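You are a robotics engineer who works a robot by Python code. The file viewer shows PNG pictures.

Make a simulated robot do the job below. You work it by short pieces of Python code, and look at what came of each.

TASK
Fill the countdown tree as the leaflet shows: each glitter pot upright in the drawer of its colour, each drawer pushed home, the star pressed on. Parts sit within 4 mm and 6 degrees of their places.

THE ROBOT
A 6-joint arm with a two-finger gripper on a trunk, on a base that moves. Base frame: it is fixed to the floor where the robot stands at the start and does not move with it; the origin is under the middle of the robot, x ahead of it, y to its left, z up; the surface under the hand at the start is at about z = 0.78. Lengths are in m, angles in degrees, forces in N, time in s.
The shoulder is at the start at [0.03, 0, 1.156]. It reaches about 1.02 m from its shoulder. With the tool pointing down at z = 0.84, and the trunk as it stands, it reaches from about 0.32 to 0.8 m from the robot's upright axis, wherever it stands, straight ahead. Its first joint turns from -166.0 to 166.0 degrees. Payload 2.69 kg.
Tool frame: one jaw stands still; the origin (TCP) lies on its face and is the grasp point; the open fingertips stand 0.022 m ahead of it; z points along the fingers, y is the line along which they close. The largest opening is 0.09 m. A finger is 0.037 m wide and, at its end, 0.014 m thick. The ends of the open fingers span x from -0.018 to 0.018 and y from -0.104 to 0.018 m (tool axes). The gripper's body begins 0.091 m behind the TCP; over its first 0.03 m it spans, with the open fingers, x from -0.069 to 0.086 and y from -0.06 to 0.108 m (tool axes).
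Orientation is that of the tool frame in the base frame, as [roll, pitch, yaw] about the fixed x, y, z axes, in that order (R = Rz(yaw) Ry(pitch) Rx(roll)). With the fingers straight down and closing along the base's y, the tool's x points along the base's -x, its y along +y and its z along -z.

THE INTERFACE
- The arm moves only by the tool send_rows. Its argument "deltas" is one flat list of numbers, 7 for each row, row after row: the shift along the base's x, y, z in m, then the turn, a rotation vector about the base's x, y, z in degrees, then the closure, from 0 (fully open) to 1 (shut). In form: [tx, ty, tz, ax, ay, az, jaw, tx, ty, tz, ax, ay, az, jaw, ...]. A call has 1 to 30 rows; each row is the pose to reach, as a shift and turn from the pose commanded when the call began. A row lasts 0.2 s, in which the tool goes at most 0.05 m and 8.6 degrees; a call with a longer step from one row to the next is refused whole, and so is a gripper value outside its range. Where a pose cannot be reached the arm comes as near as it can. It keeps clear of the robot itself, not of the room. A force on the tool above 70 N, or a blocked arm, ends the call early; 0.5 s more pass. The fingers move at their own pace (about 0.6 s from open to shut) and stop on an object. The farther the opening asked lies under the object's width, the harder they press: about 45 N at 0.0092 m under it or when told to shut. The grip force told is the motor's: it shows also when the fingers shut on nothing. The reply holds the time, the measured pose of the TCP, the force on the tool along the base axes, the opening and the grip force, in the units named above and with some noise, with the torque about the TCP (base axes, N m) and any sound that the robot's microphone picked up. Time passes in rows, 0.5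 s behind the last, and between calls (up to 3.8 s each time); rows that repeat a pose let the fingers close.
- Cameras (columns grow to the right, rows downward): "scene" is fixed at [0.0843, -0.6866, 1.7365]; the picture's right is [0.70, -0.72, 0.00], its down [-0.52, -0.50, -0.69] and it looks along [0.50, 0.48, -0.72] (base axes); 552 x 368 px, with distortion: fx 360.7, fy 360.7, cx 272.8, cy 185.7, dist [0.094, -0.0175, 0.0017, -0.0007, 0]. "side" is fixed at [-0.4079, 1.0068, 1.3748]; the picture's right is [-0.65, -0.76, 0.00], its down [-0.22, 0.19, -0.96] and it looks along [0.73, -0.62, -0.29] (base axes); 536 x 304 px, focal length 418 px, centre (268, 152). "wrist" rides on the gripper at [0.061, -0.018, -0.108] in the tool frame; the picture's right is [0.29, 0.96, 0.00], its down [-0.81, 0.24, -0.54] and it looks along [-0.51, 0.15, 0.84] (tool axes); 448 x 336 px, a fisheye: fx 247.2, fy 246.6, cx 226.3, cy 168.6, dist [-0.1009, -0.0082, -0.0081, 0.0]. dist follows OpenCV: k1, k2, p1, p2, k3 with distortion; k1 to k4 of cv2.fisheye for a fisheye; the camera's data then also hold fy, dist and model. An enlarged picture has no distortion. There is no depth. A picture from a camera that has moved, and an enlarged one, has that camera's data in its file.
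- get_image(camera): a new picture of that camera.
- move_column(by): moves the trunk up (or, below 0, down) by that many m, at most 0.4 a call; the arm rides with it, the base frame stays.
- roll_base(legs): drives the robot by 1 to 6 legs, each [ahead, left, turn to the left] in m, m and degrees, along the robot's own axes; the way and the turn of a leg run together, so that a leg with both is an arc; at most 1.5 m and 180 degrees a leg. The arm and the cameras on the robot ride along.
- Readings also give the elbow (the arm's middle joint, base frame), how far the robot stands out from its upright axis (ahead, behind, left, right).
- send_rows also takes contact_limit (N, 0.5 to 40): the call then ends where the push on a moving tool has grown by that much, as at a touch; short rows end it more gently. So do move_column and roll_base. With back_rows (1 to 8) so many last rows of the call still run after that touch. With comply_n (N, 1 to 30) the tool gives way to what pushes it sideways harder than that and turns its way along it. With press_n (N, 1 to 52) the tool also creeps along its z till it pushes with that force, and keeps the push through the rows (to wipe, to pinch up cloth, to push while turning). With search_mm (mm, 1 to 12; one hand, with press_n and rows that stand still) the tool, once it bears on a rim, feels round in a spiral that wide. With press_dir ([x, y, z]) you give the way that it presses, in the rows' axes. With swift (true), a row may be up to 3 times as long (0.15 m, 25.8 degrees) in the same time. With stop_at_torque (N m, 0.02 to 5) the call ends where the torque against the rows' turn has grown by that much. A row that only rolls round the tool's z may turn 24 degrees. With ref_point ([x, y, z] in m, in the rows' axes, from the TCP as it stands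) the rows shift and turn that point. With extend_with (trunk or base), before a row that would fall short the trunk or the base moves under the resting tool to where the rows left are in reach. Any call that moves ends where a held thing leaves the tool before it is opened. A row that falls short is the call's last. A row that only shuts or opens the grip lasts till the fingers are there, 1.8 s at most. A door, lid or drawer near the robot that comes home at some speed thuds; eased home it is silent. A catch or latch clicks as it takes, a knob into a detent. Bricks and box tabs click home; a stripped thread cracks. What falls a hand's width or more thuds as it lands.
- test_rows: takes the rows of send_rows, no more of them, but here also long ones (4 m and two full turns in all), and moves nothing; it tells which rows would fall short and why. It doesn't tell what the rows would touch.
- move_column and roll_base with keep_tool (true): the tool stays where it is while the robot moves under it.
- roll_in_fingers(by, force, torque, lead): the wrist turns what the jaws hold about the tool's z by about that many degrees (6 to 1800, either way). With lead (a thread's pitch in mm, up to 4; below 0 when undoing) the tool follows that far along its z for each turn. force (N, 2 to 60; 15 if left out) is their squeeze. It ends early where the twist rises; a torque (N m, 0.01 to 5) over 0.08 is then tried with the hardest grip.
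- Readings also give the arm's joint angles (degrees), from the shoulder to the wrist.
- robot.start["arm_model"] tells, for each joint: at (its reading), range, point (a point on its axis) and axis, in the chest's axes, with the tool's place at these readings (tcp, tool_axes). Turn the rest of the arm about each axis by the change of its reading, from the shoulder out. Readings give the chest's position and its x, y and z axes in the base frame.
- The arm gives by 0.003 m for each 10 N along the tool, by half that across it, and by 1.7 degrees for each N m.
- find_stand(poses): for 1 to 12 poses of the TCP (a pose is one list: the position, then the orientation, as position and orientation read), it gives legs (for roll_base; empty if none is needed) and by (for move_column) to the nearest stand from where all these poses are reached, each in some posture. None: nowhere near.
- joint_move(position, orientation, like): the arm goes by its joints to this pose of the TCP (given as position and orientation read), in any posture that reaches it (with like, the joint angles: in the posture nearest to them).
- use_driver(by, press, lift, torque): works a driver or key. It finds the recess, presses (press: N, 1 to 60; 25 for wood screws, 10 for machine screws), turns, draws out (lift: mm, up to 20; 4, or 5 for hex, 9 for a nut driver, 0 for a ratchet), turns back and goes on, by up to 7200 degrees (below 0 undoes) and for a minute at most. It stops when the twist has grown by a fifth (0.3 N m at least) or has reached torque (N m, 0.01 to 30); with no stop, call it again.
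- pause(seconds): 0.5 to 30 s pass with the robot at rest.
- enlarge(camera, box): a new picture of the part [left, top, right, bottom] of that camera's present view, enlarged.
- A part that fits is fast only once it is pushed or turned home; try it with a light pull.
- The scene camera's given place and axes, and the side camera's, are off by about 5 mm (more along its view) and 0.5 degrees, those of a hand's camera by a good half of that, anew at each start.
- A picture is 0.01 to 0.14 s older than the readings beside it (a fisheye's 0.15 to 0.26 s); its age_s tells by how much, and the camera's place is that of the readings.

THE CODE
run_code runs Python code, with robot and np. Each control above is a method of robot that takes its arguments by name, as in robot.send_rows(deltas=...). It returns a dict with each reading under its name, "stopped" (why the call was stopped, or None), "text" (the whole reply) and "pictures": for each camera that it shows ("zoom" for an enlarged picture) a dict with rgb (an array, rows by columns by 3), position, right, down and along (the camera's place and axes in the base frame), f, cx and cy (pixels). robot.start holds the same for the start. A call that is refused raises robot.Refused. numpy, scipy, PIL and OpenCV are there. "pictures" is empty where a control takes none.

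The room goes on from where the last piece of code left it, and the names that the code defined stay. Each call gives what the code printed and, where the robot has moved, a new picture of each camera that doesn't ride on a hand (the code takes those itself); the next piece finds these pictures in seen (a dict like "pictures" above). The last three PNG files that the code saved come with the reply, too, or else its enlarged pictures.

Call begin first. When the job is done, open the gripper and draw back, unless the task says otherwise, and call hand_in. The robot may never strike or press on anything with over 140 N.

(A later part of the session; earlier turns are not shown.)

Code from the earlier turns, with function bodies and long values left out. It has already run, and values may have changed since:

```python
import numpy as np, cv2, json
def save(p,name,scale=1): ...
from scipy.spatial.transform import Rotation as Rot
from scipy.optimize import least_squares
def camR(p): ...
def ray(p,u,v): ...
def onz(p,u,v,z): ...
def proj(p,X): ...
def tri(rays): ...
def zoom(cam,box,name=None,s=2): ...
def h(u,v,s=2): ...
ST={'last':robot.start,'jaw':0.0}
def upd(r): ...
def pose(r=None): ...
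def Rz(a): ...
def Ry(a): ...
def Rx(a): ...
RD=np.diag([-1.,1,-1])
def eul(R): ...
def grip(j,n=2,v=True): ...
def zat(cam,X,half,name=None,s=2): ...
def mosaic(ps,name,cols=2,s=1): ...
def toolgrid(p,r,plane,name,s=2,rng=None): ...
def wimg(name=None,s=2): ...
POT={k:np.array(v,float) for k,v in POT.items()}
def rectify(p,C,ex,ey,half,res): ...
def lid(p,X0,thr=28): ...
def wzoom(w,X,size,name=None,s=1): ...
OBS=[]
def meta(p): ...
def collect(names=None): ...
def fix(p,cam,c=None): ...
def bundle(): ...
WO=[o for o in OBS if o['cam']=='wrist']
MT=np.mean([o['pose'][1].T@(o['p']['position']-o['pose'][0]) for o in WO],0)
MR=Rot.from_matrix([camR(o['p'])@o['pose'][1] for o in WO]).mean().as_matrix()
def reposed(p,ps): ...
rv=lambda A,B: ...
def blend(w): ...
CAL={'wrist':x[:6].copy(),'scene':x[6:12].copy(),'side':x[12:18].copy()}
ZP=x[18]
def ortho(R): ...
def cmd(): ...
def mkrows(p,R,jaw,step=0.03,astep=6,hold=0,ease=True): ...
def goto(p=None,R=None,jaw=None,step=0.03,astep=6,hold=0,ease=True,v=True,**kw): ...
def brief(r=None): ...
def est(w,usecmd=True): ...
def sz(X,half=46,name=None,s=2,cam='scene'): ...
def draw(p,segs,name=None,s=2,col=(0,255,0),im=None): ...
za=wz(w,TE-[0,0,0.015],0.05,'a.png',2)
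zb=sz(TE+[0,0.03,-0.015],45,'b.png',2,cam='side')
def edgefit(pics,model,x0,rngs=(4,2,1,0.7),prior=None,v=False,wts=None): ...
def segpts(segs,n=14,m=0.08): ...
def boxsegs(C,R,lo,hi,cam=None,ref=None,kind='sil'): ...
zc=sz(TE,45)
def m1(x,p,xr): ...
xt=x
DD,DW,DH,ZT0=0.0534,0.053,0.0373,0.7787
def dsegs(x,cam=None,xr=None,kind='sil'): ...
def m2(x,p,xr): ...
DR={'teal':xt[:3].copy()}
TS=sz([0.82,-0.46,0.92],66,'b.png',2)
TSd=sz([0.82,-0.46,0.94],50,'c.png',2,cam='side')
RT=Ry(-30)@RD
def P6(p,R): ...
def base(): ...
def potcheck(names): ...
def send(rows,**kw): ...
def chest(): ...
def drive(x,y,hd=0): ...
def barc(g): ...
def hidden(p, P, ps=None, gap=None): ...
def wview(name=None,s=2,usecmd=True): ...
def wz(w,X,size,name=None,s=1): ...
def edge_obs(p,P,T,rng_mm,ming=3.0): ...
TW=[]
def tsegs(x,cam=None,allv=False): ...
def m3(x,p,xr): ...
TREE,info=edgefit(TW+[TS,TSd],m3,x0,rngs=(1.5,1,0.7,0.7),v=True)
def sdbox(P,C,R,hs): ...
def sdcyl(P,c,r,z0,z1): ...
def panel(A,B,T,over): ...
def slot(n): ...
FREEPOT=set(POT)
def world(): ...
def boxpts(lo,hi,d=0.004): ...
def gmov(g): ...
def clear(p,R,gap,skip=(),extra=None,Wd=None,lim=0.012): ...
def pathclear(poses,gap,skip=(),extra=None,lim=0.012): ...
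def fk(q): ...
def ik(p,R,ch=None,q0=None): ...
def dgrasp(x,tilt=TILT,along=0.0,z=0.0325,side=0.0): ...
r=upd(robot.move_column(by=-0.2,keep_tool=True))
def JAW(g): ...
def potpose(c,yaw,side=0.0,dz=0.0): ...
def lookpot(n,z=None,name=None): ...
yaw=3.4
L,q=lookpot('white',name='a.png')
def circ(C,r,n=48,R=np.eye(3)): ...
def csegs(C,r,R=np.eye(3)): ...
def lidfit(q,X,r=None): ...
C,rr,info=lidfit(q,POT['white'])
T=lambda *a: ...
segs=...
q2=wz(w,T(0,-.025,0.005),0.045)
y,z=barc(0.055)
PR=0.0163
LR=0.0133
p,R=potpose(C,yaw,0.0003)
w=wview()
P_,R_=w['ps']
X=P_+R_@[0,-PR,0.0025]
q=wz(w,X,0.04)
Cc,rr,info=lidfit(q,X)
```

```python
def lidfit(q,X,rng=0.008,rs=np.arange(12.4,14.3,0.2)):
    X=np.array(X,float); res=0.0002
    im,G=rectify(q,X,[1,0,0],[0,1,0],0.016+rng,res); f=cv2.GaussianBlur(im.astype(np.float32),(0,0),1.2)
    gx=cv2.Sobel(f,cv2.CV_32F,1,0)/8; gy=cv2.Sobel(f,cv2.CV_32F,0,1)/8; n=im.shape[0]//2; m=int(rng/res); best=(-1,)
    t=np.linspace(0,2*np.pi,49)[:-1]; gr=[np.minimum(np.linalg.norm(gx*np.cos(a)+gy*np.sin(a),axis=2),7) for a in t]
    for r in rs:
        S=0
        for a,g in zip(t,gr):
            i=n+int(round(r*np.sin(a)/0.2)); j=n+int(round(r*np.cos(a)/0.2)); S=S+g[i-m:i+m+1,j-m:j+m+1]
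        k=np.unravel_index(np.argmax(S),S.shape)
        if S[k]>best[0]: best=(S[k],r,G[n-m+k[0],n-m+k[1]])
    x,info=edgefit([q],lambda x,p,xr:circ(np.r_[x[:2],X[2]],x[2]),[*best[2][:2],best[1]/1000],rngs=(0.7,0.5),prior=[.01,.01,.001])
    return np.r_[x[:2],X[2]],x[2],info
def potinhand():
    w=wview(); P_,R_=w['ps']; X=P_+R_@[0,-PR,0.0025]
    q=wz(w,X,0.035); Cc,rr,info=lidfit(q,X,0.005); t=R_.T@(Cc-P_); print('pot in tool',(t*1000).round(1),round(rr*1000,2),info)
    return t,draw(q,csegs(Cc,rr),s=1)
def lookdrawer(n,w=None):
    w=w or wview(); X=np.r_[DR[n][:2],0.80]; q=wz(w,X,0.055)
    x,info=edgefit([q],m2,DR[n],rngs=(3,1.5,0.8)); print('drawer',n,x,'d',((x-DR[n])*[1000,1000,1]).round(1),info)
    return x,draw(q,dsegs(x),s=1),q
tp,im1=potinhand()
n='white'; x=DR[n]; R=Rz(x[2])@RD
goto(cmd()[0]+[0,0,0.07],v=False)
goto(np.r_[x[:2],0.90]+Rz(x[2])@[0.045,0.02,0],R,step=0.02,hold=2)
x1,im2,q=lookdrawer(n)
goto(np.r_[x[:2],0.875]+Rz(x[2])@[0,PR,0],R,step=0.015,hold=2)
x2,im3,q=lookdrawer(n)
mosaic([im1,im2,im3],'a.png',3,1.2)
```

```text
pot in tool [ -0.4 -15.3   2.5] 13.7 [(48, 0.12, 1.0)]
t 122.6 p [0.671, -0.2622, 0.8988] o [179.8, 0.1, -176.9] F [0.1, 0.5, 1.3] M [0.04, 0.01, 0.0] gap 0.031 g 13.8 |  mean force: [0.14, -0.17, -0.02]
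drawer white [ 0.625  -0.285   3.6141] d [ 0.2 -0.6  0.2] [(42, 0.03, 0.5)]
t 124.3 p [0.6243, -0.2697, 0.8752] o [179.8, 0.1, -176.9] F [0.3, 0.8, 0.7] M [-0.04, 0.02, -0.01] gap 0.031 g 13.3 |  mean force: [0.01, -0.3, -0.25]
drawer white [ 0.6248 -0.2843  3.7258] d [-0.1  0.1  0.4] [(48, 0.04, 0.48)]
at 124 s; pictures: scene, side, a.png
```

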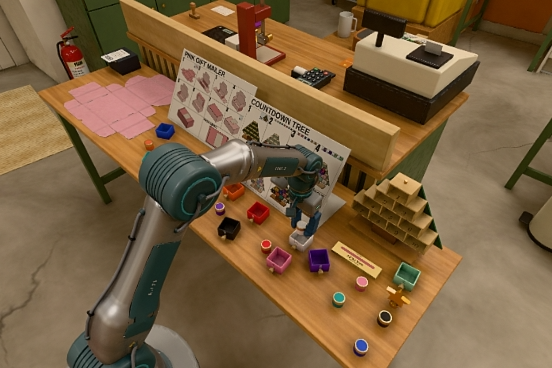

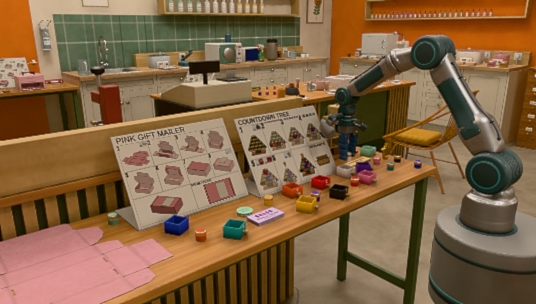

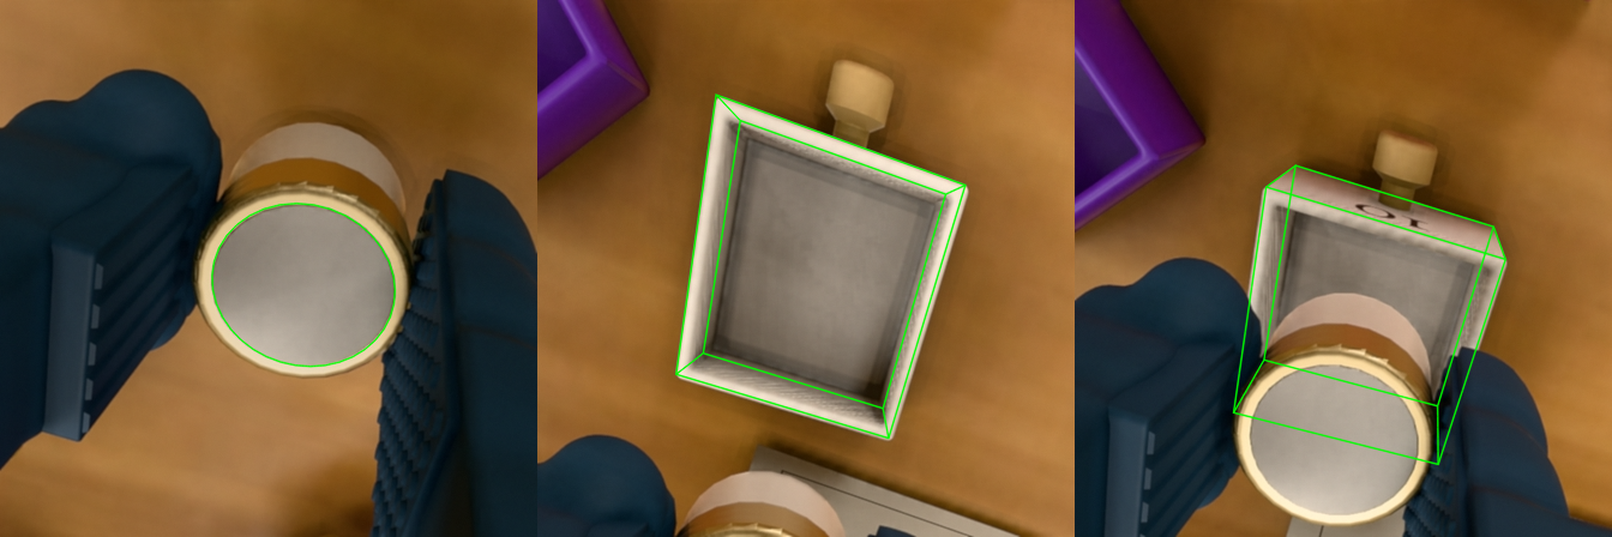

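```python
DR[n]=(x1+x2)/2; x=DR[n]; R=Rz(x[2])@RD
ZREL=ZT0+DH+0.022+0.0005
p=np.r_[x[:2],ZREL]-R@np.r_[tp[:2],0]
goto(p+[0,0,0.012],R,step=0.01,hold=1,v=False)
goto(p,R,step=0.002,hold=2,contact_limit=3)
a=sz(np.r_[x[:2],0.82],45,cam='side'); tp,im1=potinhand()
grip(JAW(0.0312)); tp,im2=potinhand()
grip(JAW(0.038),n=3)
ZIN=ZP+0.0025
def potindrawer(n,w=None,fitd=True):
    w=w or wview(); X=np.r_[DR[n][:2],ZIN]; q=wz(w,X-[0,0,0.005],0.05); x=DR[n]
    if fitd: x,info=edgefit([q],m2,DR[n],rngs=(3,1.5,0.8))
    else: info=None
    Cc,rr,i2=lidfit(q,np.r_[x[:2],ZIN],0.009); off=Rz(-x[2])[:2,:2]@(Cc[:2]-x[:2])
    print(n,'drawer',x,((x-DR[n])*[1000,1000,1]).round(1),info,'pot offset mm',(off*1000).round(1),round(rr*1000,2),i2)
    return x,off,draw(q,dsegs(x)+csegs(Cc,rr),s=1)
goto(p+[0,0,0.03],R,step=0.01,v=False)
goto(np.r_[x[:2],0.885]+Rz(x[2])@[0.04,0.02,0],R,jaw=JAW(0.06),step=0.02,hold=2)
x3,off,im3=potindrawer(n)
mosaic([im1,im2,im3],'a.png',3,1.2); save(a,'b.png',2)
```

```text
t 128.0 p [0.6224, -0.27, 0.8401] o [180.0, 0.3, -176.3] F [-0.2, -0.8, 1.4] M [0.03, 0.03, 0.0] gap 0.031 g 13.8 |  mean force: [0.12, -0.23, 1.86]
pot in tool [  1.5 -15.4   2.5] 13.99 [(48, 0.07, 1.0)]
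t 128.9 p [0.622, -0.2702, 0.84] o [180.0, 0.3, -176.3] F [1.0, -0.7, 2.9] M [0.03, -0.02, -0.02] gap 0.0315 g 0.9 |  mean force: [0.27, -0.82, 2.03]
pot in tool [ -1.  -21.7   2.5] 12.98 [(13, 0.14, 0.27)]
t 129.8 p [0.6222, -0.2701, 0.8393] o [180.0, 0.3, -176.3] F [-0.1, 0.0, 1.9] M [0.02, -0.06, 0.01] gap 0.0378 g 0.0 |  mean force: [0.69, -0.28, 1.84]
t 132.6 p [0.6629, -0.2624, 0.8843] o [180.0, 0.2, -176.3] F [-0.1, -0.2, -0.1] M [0.05, -0.04, -0.01] gap 0.0601 g 0.0 |  mean force: [-0.01, 0.42, 0.55]
white drawer [ 0.6257 -0.2842  3.7133] [0.8 0.4 0. ] [(28, 0.01, 0.5)] pot offset mm [-7.  -5.2] 13.52 [(48, 0.03, 1.0)]
at 133 s; pictures: scene, side, a.png, b.png
```

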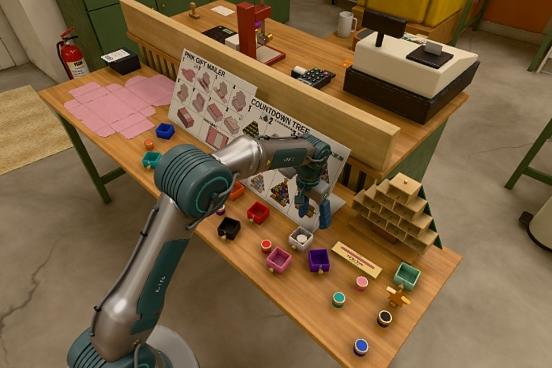

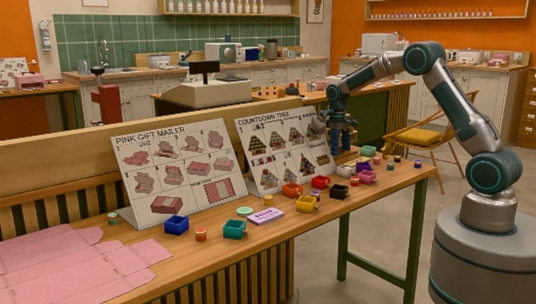

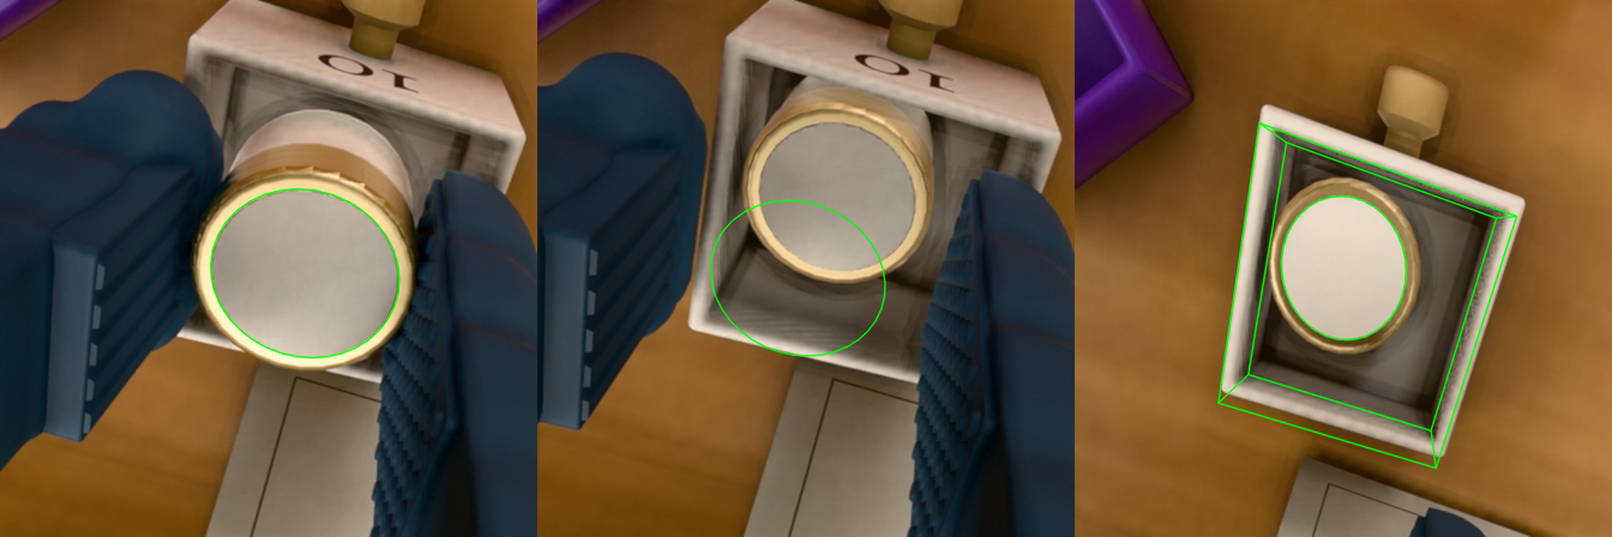

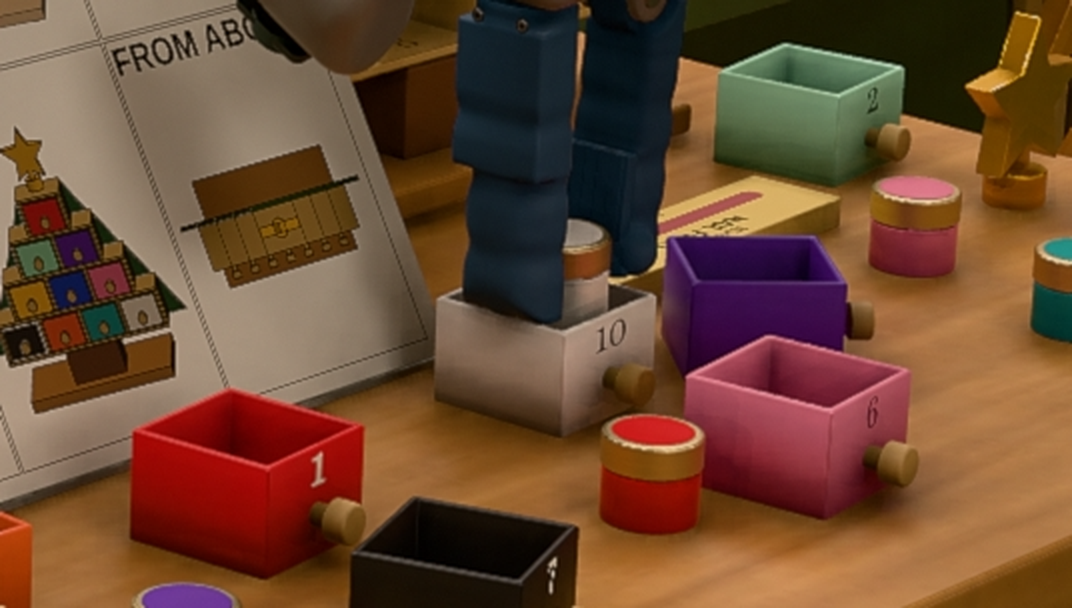

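```python
P_,R_=q['ps']; X=P_+R_@[0,-PR,0.0025]; Cc,rr,info=lidfit(q,X,0.005); print('at hover',(R_.T@(Cc-P_)*1000).round(1),rr,info)
def rimfit(q,x0,rng=0.005):
    # coarse search on the rim's outer square, then the silhouette fit
    best=(-1,None); res=0.00025; R=Rz(x0[2])
    for dy in (-2,-1,0,1,2):
        R=Rz(x0[2]+dy); im,G=rectify(q,np.r_[x0[:2],ZT0+DH],R[:,0],R[:,1],0.03+rng,res); f=cv2.GaussianBlur(im.astype(np.float32),(0,0),1.2)
        gx=np.minimum(np.linalg.norm(cv2.Sobel(f,cv2.CV_32F,1,0)/8,axis=2),10); gy=np.minimum(np.linalg.norm(cv2.Sobel(f,cv2.CV_32F,0,1)/8,axis=2),10)
        n=im.shape[0]//2; m=int(rng/res); a=int(round(DD/2/res)); b=int(round(DW/2/res))
        px=gx[n-80:n+80].mean(0); py=gy[:,n-80:n+80].mean(1)
        sx=px[n-a-m:n-a+m+1]+px[n+a-m:n+a+m+1]; sy=py[n-b-m:n-b+m+1]+py[n+b-m:n+b+m+1]
        if sx.max()+sy.max()>best[0]: best=(sx.max()+sy.max(),np.r_[G[n-m+sy.argmax(),n-m+sx.argmax()][:2],x0[2]+dy])
    return edgefit([q],m2,best[1],rngs=(1.2,0.8))
def lookdrawer(n,w=None):
    w=w or wview(); X=np.r_[DR[n][:2],0.80]; q=wz(w,X,0.055)
    x,info=rimfit(q,DR[n]); print('drawer',n,x,'d',((x-DR[n])*[1000,1000,1]).round(1),info)
    return x,draw(q,dsegs(x),s=1),q
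def potindrawer(n,w=None):
    w=w or wview(); X=np.r_[DR[n][:2],ZIN]; q=wz(w,X-[0,0,0.005],0.05)
    x,info=rimfit(q,DR[n])
    Cc,rr,i2=lidfit(q,np.r_[x[:2],ZIN],0.009); off=Rz(-x[2])[:2,:2]@(Cc[:2]-x[:2])
    print(n,'drawer',x,((x-DR[n])*[1000,1000,1]).round(1),info,'pot offset mm',(off*1000).round(1),round(rr*1000,2),i2)
    return x,off,draw(q,dsegs(x)+csegs(Cc,rr),s=1)
x3,off,im3=potindrawer(n); save({'rgb':im3},'a.png',2)
a=sz(np.r_[x3[:2],0.80],46); draw(a,dsegs(DR[n]),'b.png')
a=sz(np.r_[x3[:2],0.80],45,cam='side'); draw(a,dsegs(DR[n]),'c.png');
```

```text
at hover [  1.5 -15.5   2.5] 0.013967133218489169 [(48, 0.06, 1.0)]
white drawer [ 0.6224 -0.2845  3.7405] [-2.5  0.2  0.1] [(42, 0.04, 0.5)] pot offset mm [-3.7 -5.2] 13.52 [(48, 0.03, 1.0)]
at 133 s; pictures: a.png, b.png, c.png
```

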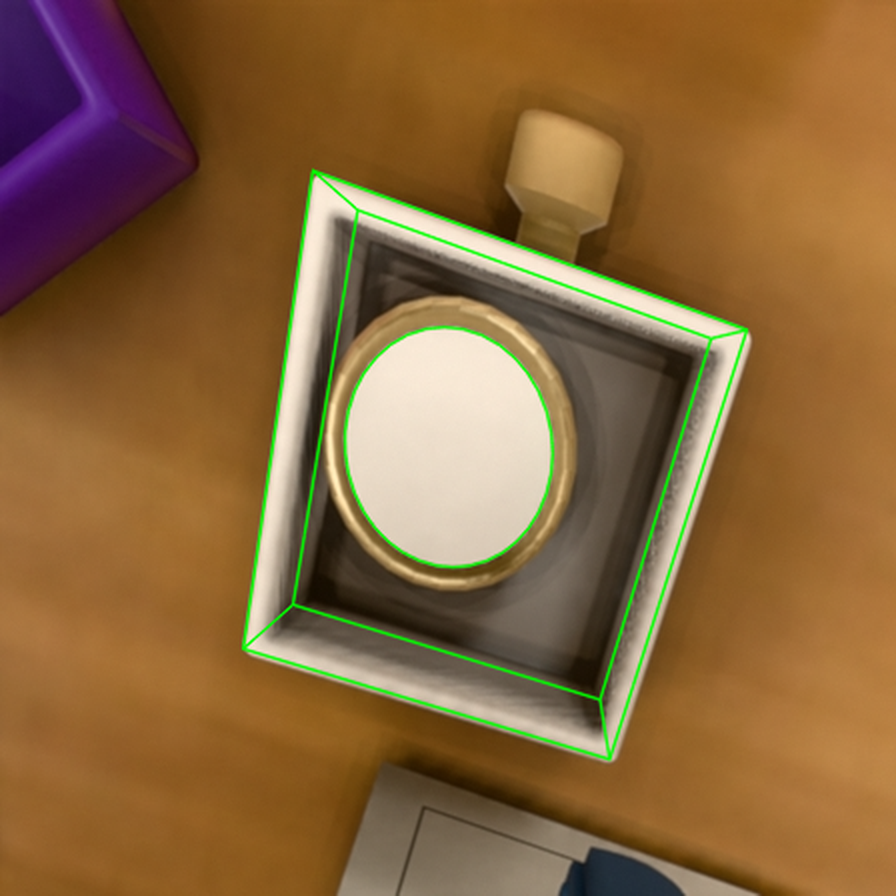

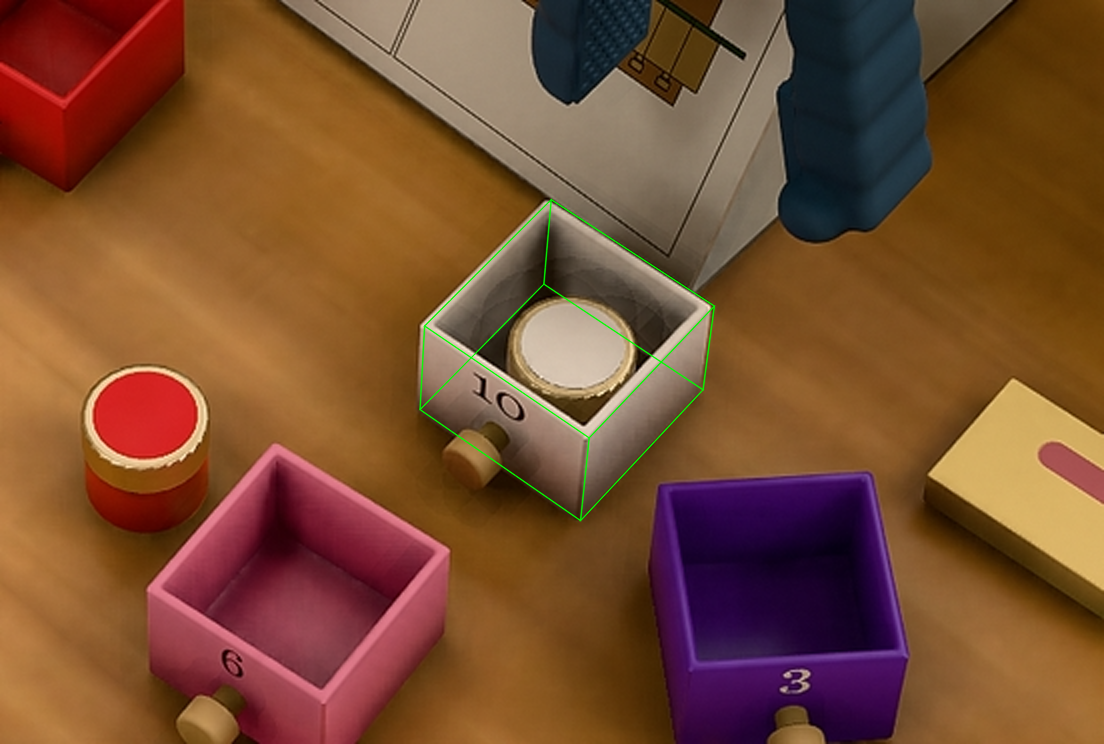

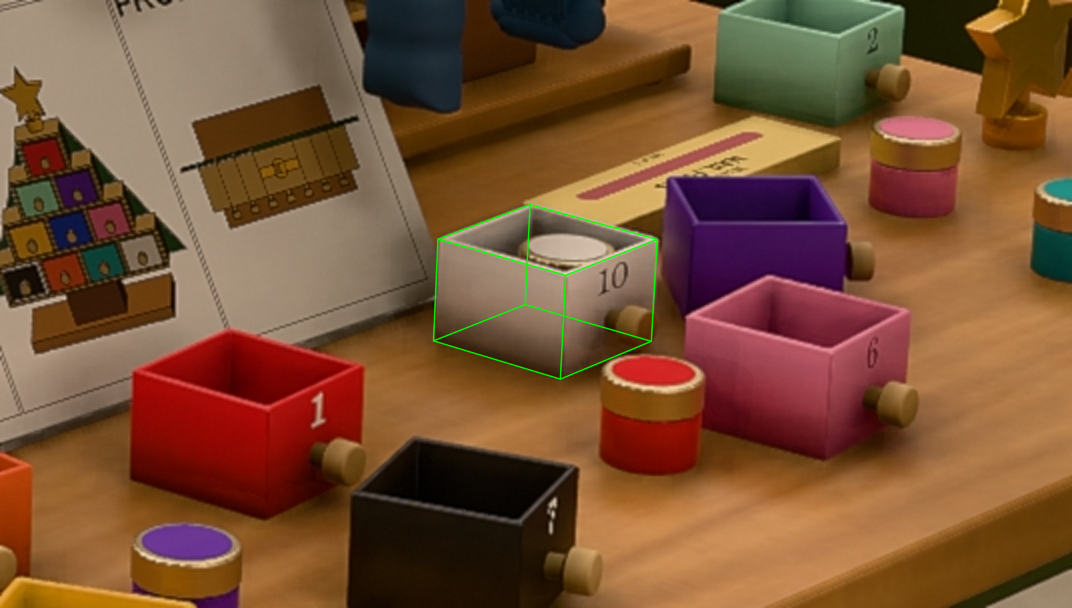

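```python
def dbg(n):
    w0=wimg(); a=pose(); Rc=ortho(camR(w0).T@MR); c=(w0['position']-Rc@MT,Rc); b=cmd()
    X=np.r_[DR[n][:2],0.81]; z=wzoom(w0,X,0.05); out=[]
    q=fix(reposed(z,b),'wrist'); q['ps']=b; q['gap']=ST['last']['finger_gap']; x,info=rimfit(q,DR[n])
    print('by cmd',((x-DR[n])*[1000,1000,1]).round(1),'read-cmd',((a[0]-b[0])*1000).round(1),rv(a[1],b[1]).round(2),'cam-cmd',((c[0]-b[0])*1000).round(1),rv(c[1],b[1]).round(2),ST['last']['chest position'])
dbg(n)
upd(robot.pause(seconds=2)); dbg(n)
p0,R0=cmd()
for d in ([-.03,0,0],[0,0,0],[.02,0,.03],[0,0,0],[0,-.03,0],[0,0,0],[-.02,0,0.02]):
    goto(p0+d,R0,step=0.02,hold=2,v=False); dbg(n)
```

```text
by cmd [-2.4  0.4  0.1] read-cmd [-0.6 -0.2 -0.6] [ 0.01 -0.17  0.03] cam-cmd [-0.2 -0.4  0.1] [-0.11 -0.15 -0.11] [0.0264, -0.269, 0.9558]
by cmd [-1.9  0.5  0.1] read-cmd [-0.6 -0.3 -0.6] [ 0.01 -0.17  0.03] cam-cmd [-0.3 -0.5  0.1] [-0.1  -0.17 -0.11] [0.0264, -0.269, 0.9558]
by cmd [-2.1  0.4  0.5] read-cmd [ 0.2 -0.6 -0.3] [ 0.01 -0.15  0.02] cam-cmd [-0.4 -0.7  0.2] [-0.04 -0.16 -0.04] [0.0263, -0.269, 0.9558]
by cmd [-0.8  1.6  0.1] read-cmd [-0.8 -1.2  0.6] [ 0.01 -0.15  0.02] cam-cmd [ 0.2 -0.5  1. ] [-0.05 -0.01 -0.14] [0.0264, -0.269, 0.9558]
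by cmd [-2.6  0.1  0.1] read-cmd [ 0.7 -0.2  1.3] [ 0.01 -0.15  0.02] cam-cmd [ 0.7 -0.1  1.6] [-0.16 -0.15 -0.09] [0.0265, -0.269, 0.9558]
by cmd [-1.7  0.1  0.1] read-cmd [0.8 0.2 0.3] [ 0.01 -0.15  0.02] cam-cmd [-0.6  0.1  0.8] [-0.14 -0.16 -0.04] [0.0264, -0.269, 0.9558]
by cmd [-1.3  1.4  0. ] read-cmd [ 0.6 -1.2  0.2] [ 0.01 -0.15 -0.06] cam-cmd [0.1 0.4 0.3] [-0.08 -0.17  0.03] [0.0264, -0.2691, 0.9558]
by cmd [0.  0.7 0.1] read-cmd [-1.3 -0.3  0.8] [-0.08 -0.15 -0.06] cam-cmd [-2.1 -0.2  0.6] [-0.12 -0.15  0.01] [0.0264, -0.269, 0.9558]
by cmd [-1.5 -0.   0.6] read-cmd [ 0.4 -0.4  0.9] [-0.08 -0.15 -0.06] cam-cmd [-0.9 -0.1  0.2] [-0.13 -0.24 -0.12] [0.0262, -0.269, 0.9558]
at 143 s; pictures: scene, side, 290_zoom.png, 293_zoom.png, 296_zoom.png
```

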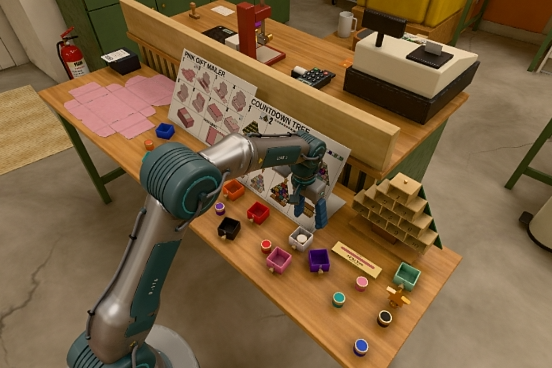

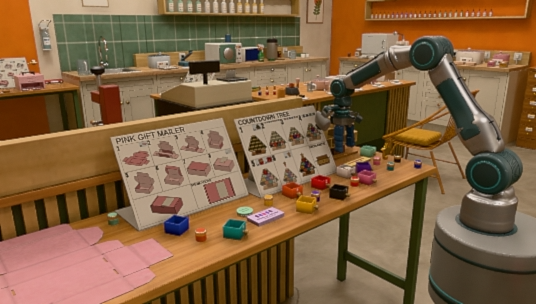

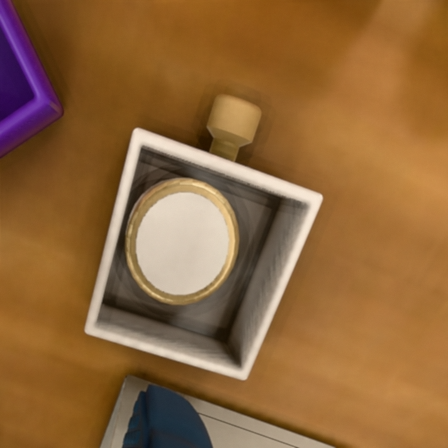

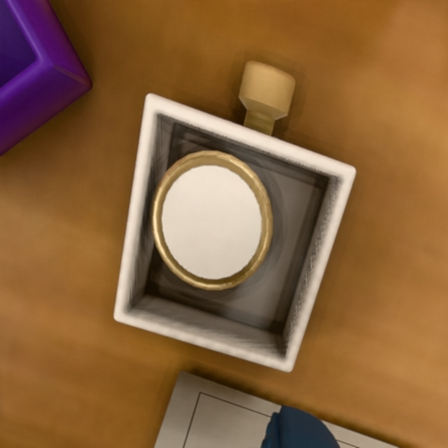

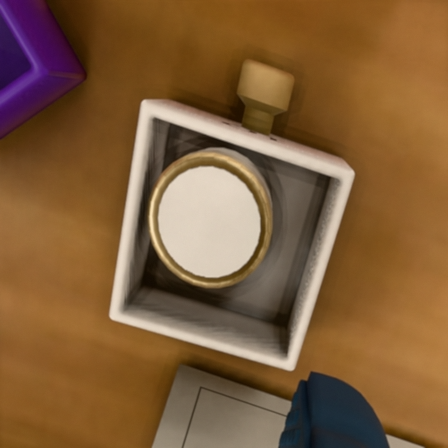

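```python
def est(w,usecmd=True):
    a=pose(); Rc=ortho(camR(w).T@MR); c=(w['position']-Rc@MT,Rc); L=[a,c,cmd()]; wt=[.5,.25,.25] if usecmd else [.6,.4,0]
    return sum(k*q[0] for k,q in zip(wt,L)),Rot.from_matrix([q[1] for q in L]).mean(weights=wt).as_matrix()
x3,off,im3=potindrawer(n); DR[n]=(DR[n]+x3)/2
x=DR[n]; Rd=Rz(x[2]); R=Rd@RD
start=np.r_[x[:2],0]+Rd@[off[0]/2,off[1]-0.002-0.007,0]
goto(start+[0,0,0.86],R,jaw=JAW(0.006),step=0.015,hold=2)
goto(start+[0,0,0.843],R,step=0.008,hold=2)
w=wview(); q=wz(w,np.r_[x[:2],0.812],0.045,'a.png',2)
r=goto(start+[0,0,0.829],R,step=0.0006,ease=False,contact_limit=1.5)
r=upd(robot.pause(seconds=0.5)); brief(r)
w=wview(); q=wz(w,np.r_[x[:2],0.812],0.045,'b.png',2); sz(np.r_[x[:2],0.81],45,'c.png',cam='side');
```

```text
white drawer [ 0.6236 -0.2851  4.2073] [-1.3 -0.5  0.5] [(64, 0.09, 0.64)] pot offset mm [-3.6 -5.1] 13.61 [(48, 0.03, 1.0)]
t 144.6 p [0.6238, -0.298, 0.8605] o [-180.0, 0.1, -175.9] F [-0.3, -0.7, 0.2] M [0.0, 0.01, 0.0] gap 0.0063 g 0.1 |  mean force: [0.09, -0.29, 0.25]
t 146.1 p [0.6239, -0.2999, 0.843] o [-180.0, 0.1, -175.9] F [0.0, 0.5, -0.1] M [0.02, 0.03, 0.01] gap 0.0063 g 0.0 |  mean force: [0.22, 0.04, 0.08]
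t 149.5 p [0.6224, -0.2994, 0.8359] o [-180.0, 0.1, -175.9] F [0.0, 0.6, 0.8] M [-0.01, -0.03, 0.03] gap 0.0063 g 0.1 | stopped in row 15: the force on the tool changed by as much as was asked; the commanded pose now lies on the row's line, as far along as the tool got stopped in row 15: the force on the tool changed by as much as was asked; the commanded pose now lies on the row's line, as far along as the tool got
t 150.1 p [0.6223, -0.2994, 0.8359] o [-180.0, 0.1, -175.9] F [0.0, 0.6, 1.4] M [0.0, 0.0, -0.02] gap 0.0063 g 0.0 |  mean force: [0.24, 0.2, 0.58]
at 150 s; pictures: scene, side, a.png, b.png, c.png
```

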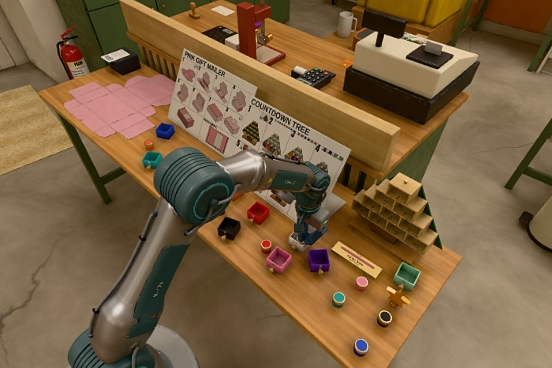

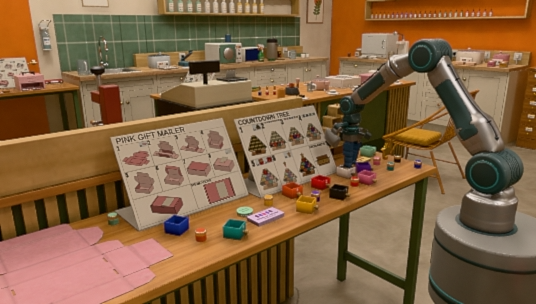

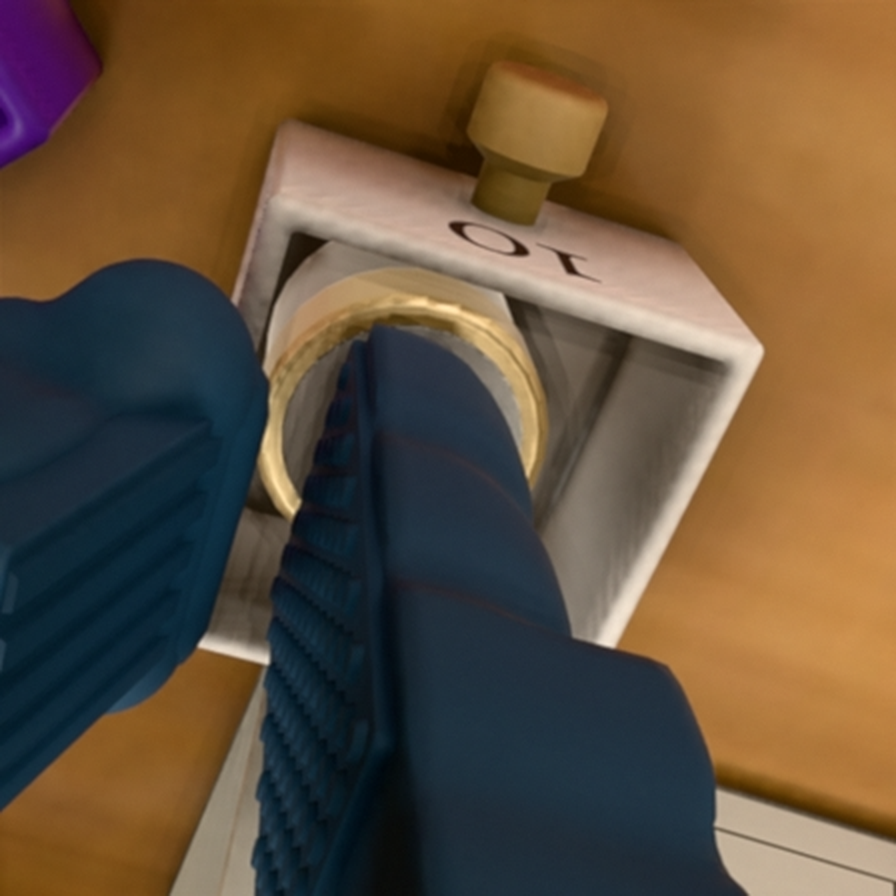

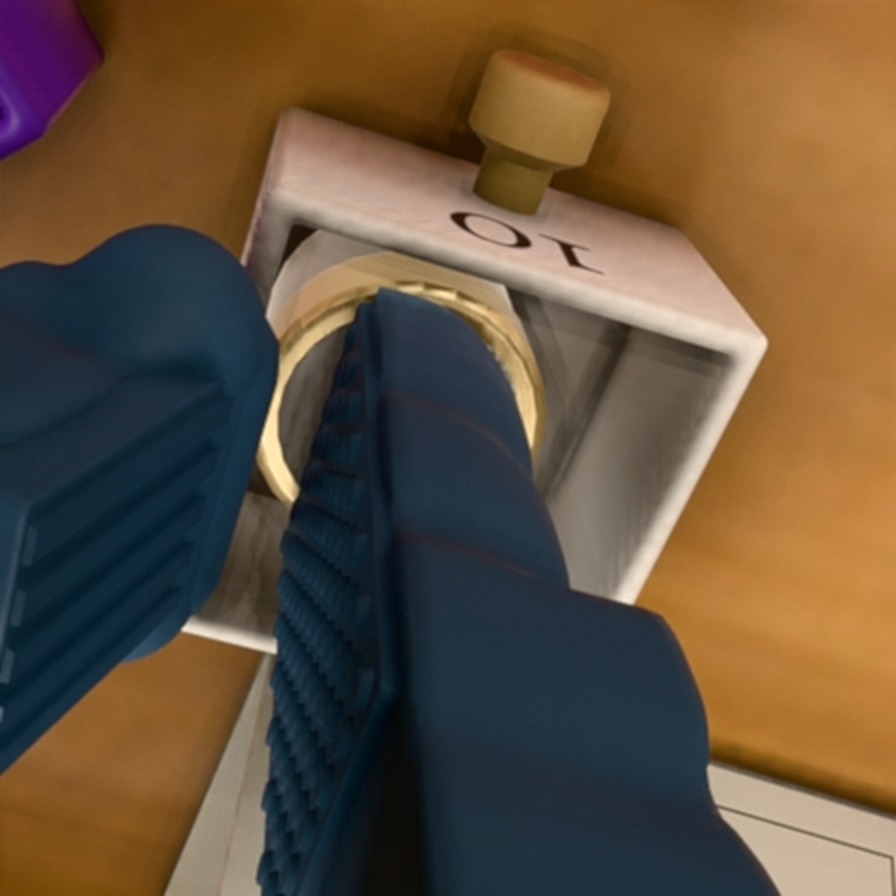

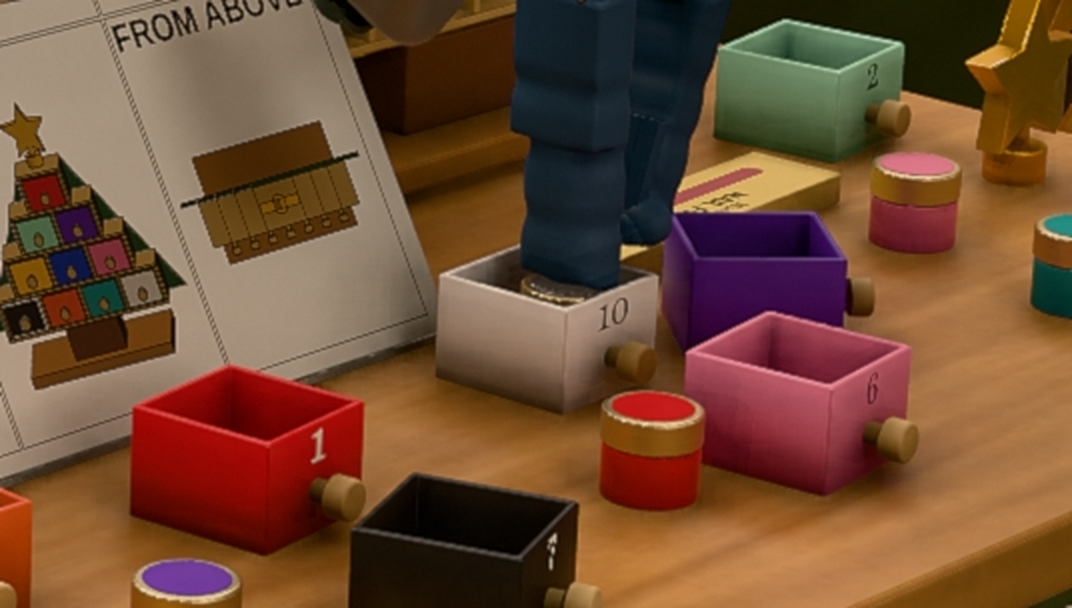

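```python
def drag(d,press=1.5,n=8):
    rows=[[0,0,0,0,0,0,ST['jaw']]]*2+[np.r_[np.array(d)*(i+1)/n,0,0,0,ST['jaw']] for i in range(n)]
    r=send(rows,press_n=press); brief(r); return r
drag(Rd@np.r_[-off,0])
w=wview(); q=wz(w,np.r_[x[:2],0.812],0.045,'a.png',2)
goto(cmd()[0]+[0,0,0.012],R,step=0.003,v=False)
goto(np.r_[x[:2],0.885]+Rd@[0.04,0.02,0],R,jaw=JAW(0.06),step=0.02,hold=2)
x3,off,im3=potindrawer(n); save({'rgb':im3},'b.png',2)
```

```text
note: read-cmd [ 1.  -0.3  0.4]
t 152.4 p [0.6266, -0.2943, 0.8363] o [-180.0, 0.1, -175.9] F [-0.8, -0.6, 2.9] M [0.0, 0.0, -0.02] gap 0.0063 g 0.1 | 
t 156.0 p [0.6625, -0.2631, 0.8827] o [-180.0, -0.2, -176.4] F [0.4, 0.0, -0.3] M [0.02, 0.04, 0.01] gap 0.0597 g 0.0 |  mean force: [-0.42, -0.2, -0.19]
white drawer [ 0.6226 -0.2846  3.7415] [-1.7  0.3 -0.2] [(42, 0.04, 0.5)] pot offset mm [ 0.1 -0.7] 13.55 [(48, 0.02, 1.0)]
at 156 s; pictures: scene, side, a.png, b.png
```

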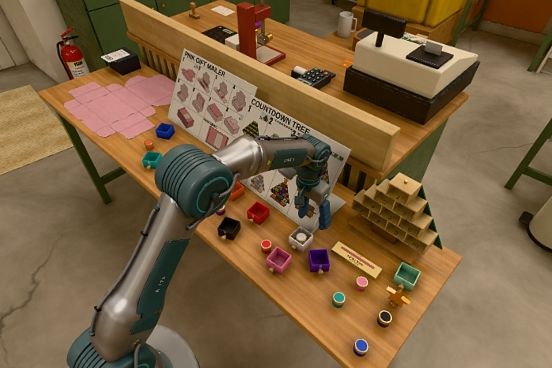

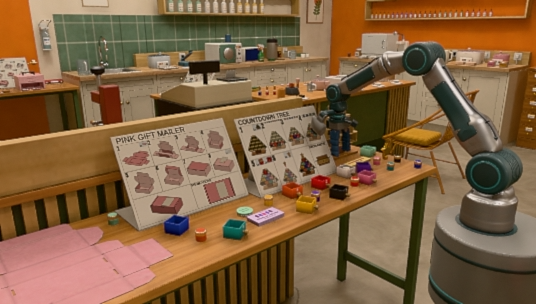

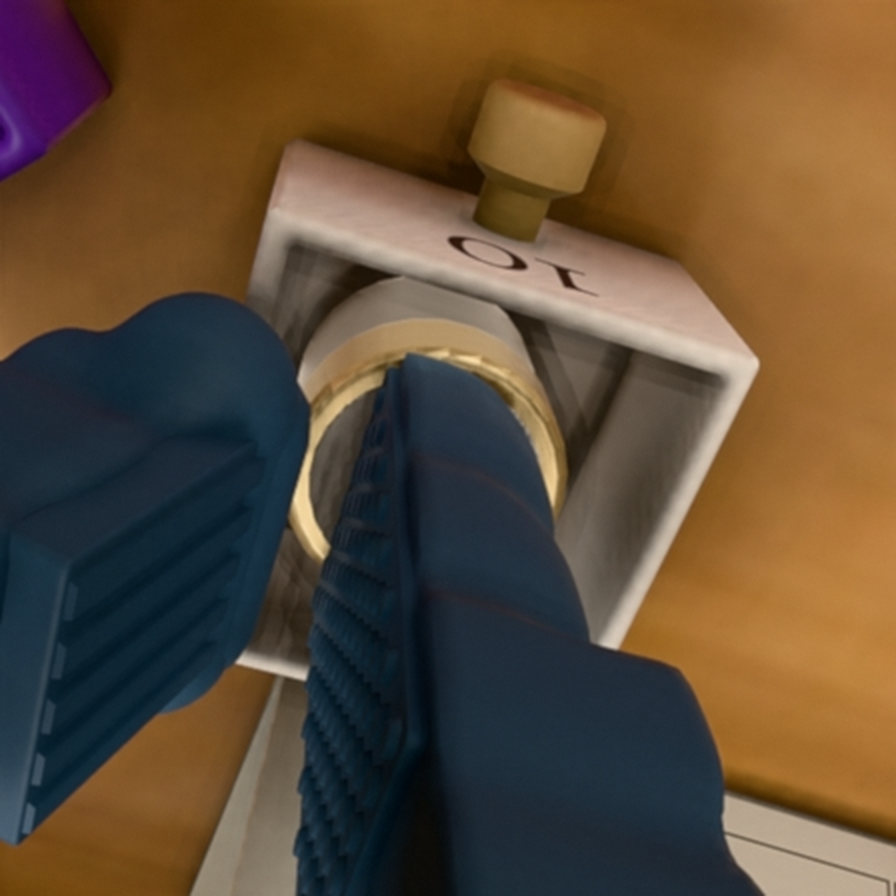

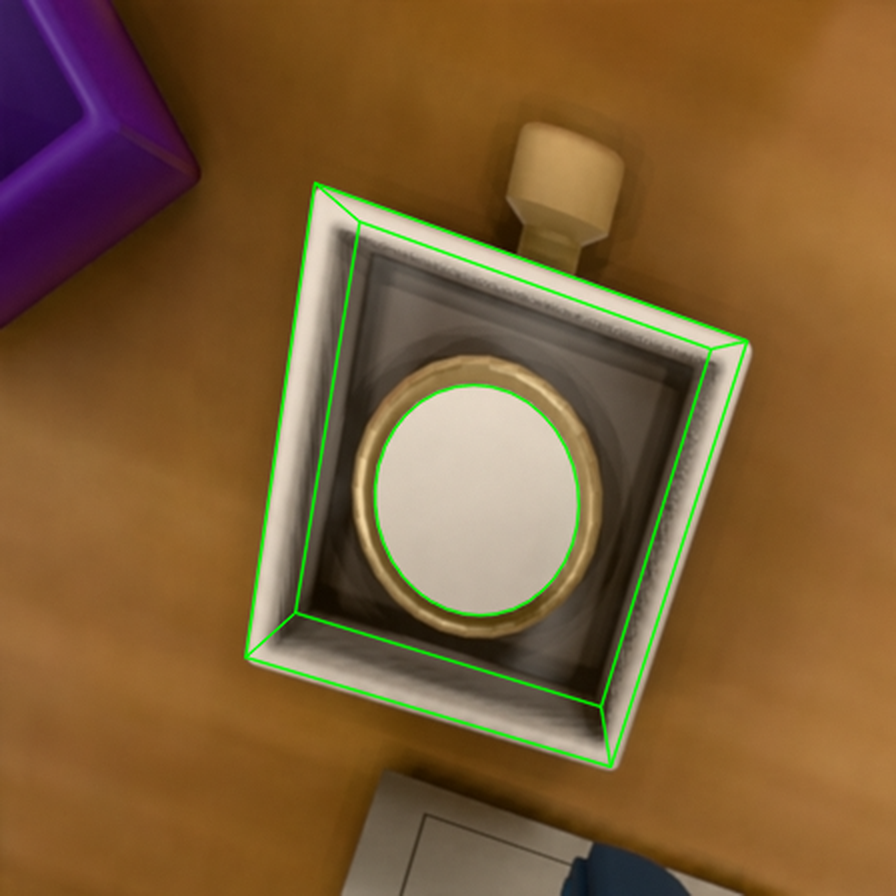

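```python
FREEPOT.discard('white'); DR['white']=np.array([0.6240,-0.2846,3.74])
goto([0.50,-0.42,0.90],RD,jaw=JAW(0.04),hold=2,v=False)
def touch(p,R,zlo,step=0.0006,lim=1.5):
    goto(p,R,step=0.015,hold=2,v=False); r0=ST['last']
    r=goto([p[0],p[1],zlo],R,step=step,ease=False,contact_limit=lim,v=False)
    r=upd(robot.pause(seconds=0.5)); print('touch',r['position'],r['mean force'],r['orientation']); return r
touch([0.48,-0.40,0.809],RD,0.796)
goto(cmd()[0]+[0,0,0.004],step=0.004,v=False)
touch([0.47,-0.39,0.807],RD,0.796)
goto(cmd()[0]+[0,0,0.06],v=False)
Rt=Rz(20)@RT
print(clear(np.array([0.47,-0.42,0.81]),Rt,0.04),ik(np.array([0.47,-0.42,0.81]),Rt))
```

```text
t 165.8 p [0.4795, -0.3987, 0.8025] o [179.9, 0.0, -179.8] F [0.2, -1.3, 1.2] M [-0.03, -0.01, -0.03] gap 0.0396 g 0.0 | stopped in row 16: the force on the tool changed by as much as was asked; the commanded pose now lies on the row's line, as far along as the tool got stopped in row 16: the force on the tool changed by as much as was asked; the commanded pose now lies on the row's line, as far along as the tool got
touch [0.4795, -0.3986, 0.8025] [0.46, -0.56, 0.86] [179.9, 0.0, -179.8]
t 170.1 p [0.4712, -0.3907, 0.8021] o [180.0, -0.1, 179.8] F [1.5, -0.5, -0.1] M [0.04, 0.03, -0.02] gap 0.0396 g 0.0 | stopped in row 9: the force on the tool changed by as much as was asked; the commanded pose now lies on the row's line, as far along as the tool got stopped in row 9: the force on the tool changed by as much as was asked; the commanded pose now lies on the row's line, as far along as the tool got
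touch [0.4712, -0.3907, 0.8021] [0.06, -0.14, -0.02] [180.0, -0.1, 179.8]
{'fix:table': 4.2, 'mov:table': 9.1} (array([  32.,   17.,    0.,  137.,   74.,   24., -121.]), 0.0)
at 172 s; pictures: scene, side
```

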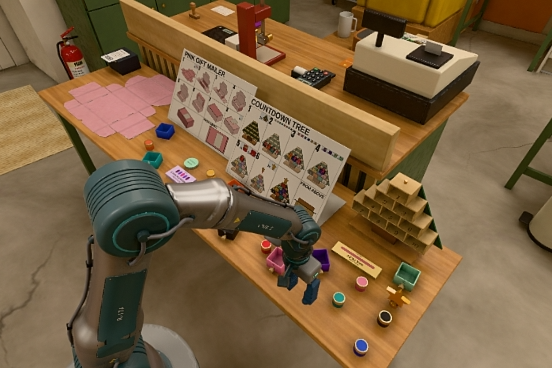

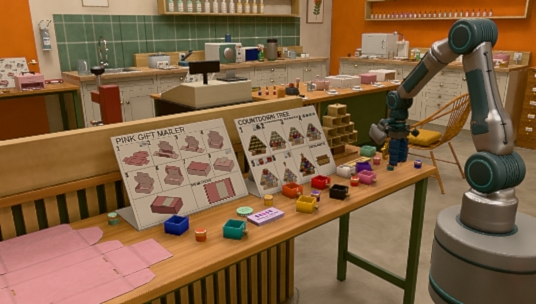

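```python
ZT0=0.7801; ZP=ZT0+0.0303; ZIN=ZT0+0.0333
B=blend((.5,.25,.25))
for o in WO: o['p']=reposed(o['p0'],B[o['k']])
names=list(POT)
def resb(x):
    cal={'wrist':x[:6],'scene':x[6:12],'side':x[12:18]}; out=[]
    for o in OBS:
        i=names.index(o['name']); X=np.r_[x[18+2*i:20+2*i],ZP]; q=fix(o['p'],o['cam'],cal[o['cam']])
        out.append((proj(q,X)[0]-o['uv'])/q['f']*np.linalg.norm(X-q['position'])*1000)
    return np.r_[np.ravel(out),np.r_[x[:3]/0.004,x[3:6]/0.006,x[6:9]/0.007,x[9:12]/0.009,x[12:15]/0.007,x[15:18]/0.009]*0.3]
s=least_squares(resb,np.r_[CAL['wrist'],CAL['scene'],CAL['side'],np.ravel([POT[n][:2] for n in names])],x_scale=0.001,loss='soft_l1',f_scale=0.5); x=s.x
print(np.sqrt((s.fun**2).mean()),x[:3]*1000,np.degrees(x[3:6]))
CAL={'wrist':x[:6].copy(),'scene':x[6:12].copy(),'side':x[12:18].copy()}
for i,n in enumerate(names):
    print(n,((x[18+2*i:20+2*i]-POT[n][:2])*1000).round(1),end=' '); POT[n]=np.r_[x[18+2*i:20+2*i],ZP]
def refix(q,cam):
    if cam=='wrist': return fix(reposed(q,q['ps']),'wrist')
    b=robot.start['pictures'][cam]; q=dict(q)
    for k in ('position','right','down','along'): q[k]=b[k]
    return fix(q,cam)
ST['lo0']=np.array([-.026,-.026,0]);ST['hi0']=np.array([.026,.026,.036])
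x,_=edgefit([refix(za,'wrist'),refix(zb,'side'),refix(zc,'scene')],m1,xt+[0,0,0,.0014,0,0,0],rngs=(2,1,.7),v=True); print(x); DR['teal']=x[:3]
TW=[refix(q,'wrist') for q in TW]; TS=refix(TS,'scene'); TSd=refix(TSd,'side')
T0=TREE.copy()
TREE,info=edgefit(TW+[TS,TSd],m3,TREE+[0,0,.0015,0,0,0,0,0],rngs=(1.5,1,0.7,0.7),v=True); print(TREE)
for p in TW+[TS,TSd]:
    x,_=edgefit([p],lambda x,p,xr:m3(np.r_[x,TREE[3:]],p,xr),TREE[:3],rngs=(1,0.7),prior=[.001]*3); print(((x-TREE[:3])*1000).round(2),_)
```

```text
0.3497713397856766 [3.2798 2.805  5.2258] [ 0.1934  0.1409 -0.1634]
white [-0.  -0.4] blue [0.  0.2] red [0. 0.] purple [ 0.1 -0.1] yellow [-0.  -0.1] orange [ 0.1 -0.1] teal [-0.1  0.2] pink [-0.2  0.3] black [-0.2  0.3] mint [ 0.  -0.1] fit [(45, 0.07, 0.5), (82, 0.04, 0.8), (82, 0.06, 0.94)]
[ 0.5089  0.3626 33.3803  0.7801  0.0531  0.0531  0.0375]
fit [(73, 0.28, 0.14), (173, 0.39, 0.26), (233, 0.19, 0.51), (344, 0.14, 0.95), (323, 0.09, 0.92)]
[ 0.8064 -0.4593  0.8357 -0.1425  0.0612  0.0038  0.0453  0.0035]
[ 0.55 -0.81 -0.57] [(89, 0.12, 0.19)]
[-0.48 -0.04 -0.35] [(193, 0.12, 0.45)]
[-0.73  0.47  0.69] [(240, 0.11, 0.63)]
[0.14 0.04 0.08] [(344, 0.11, 0.97)]
[ 1.56 -1.94 -0.59] [(322, 0.08, 0.92)]
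at 172 s; pictures: none, as the robot has not moved
```

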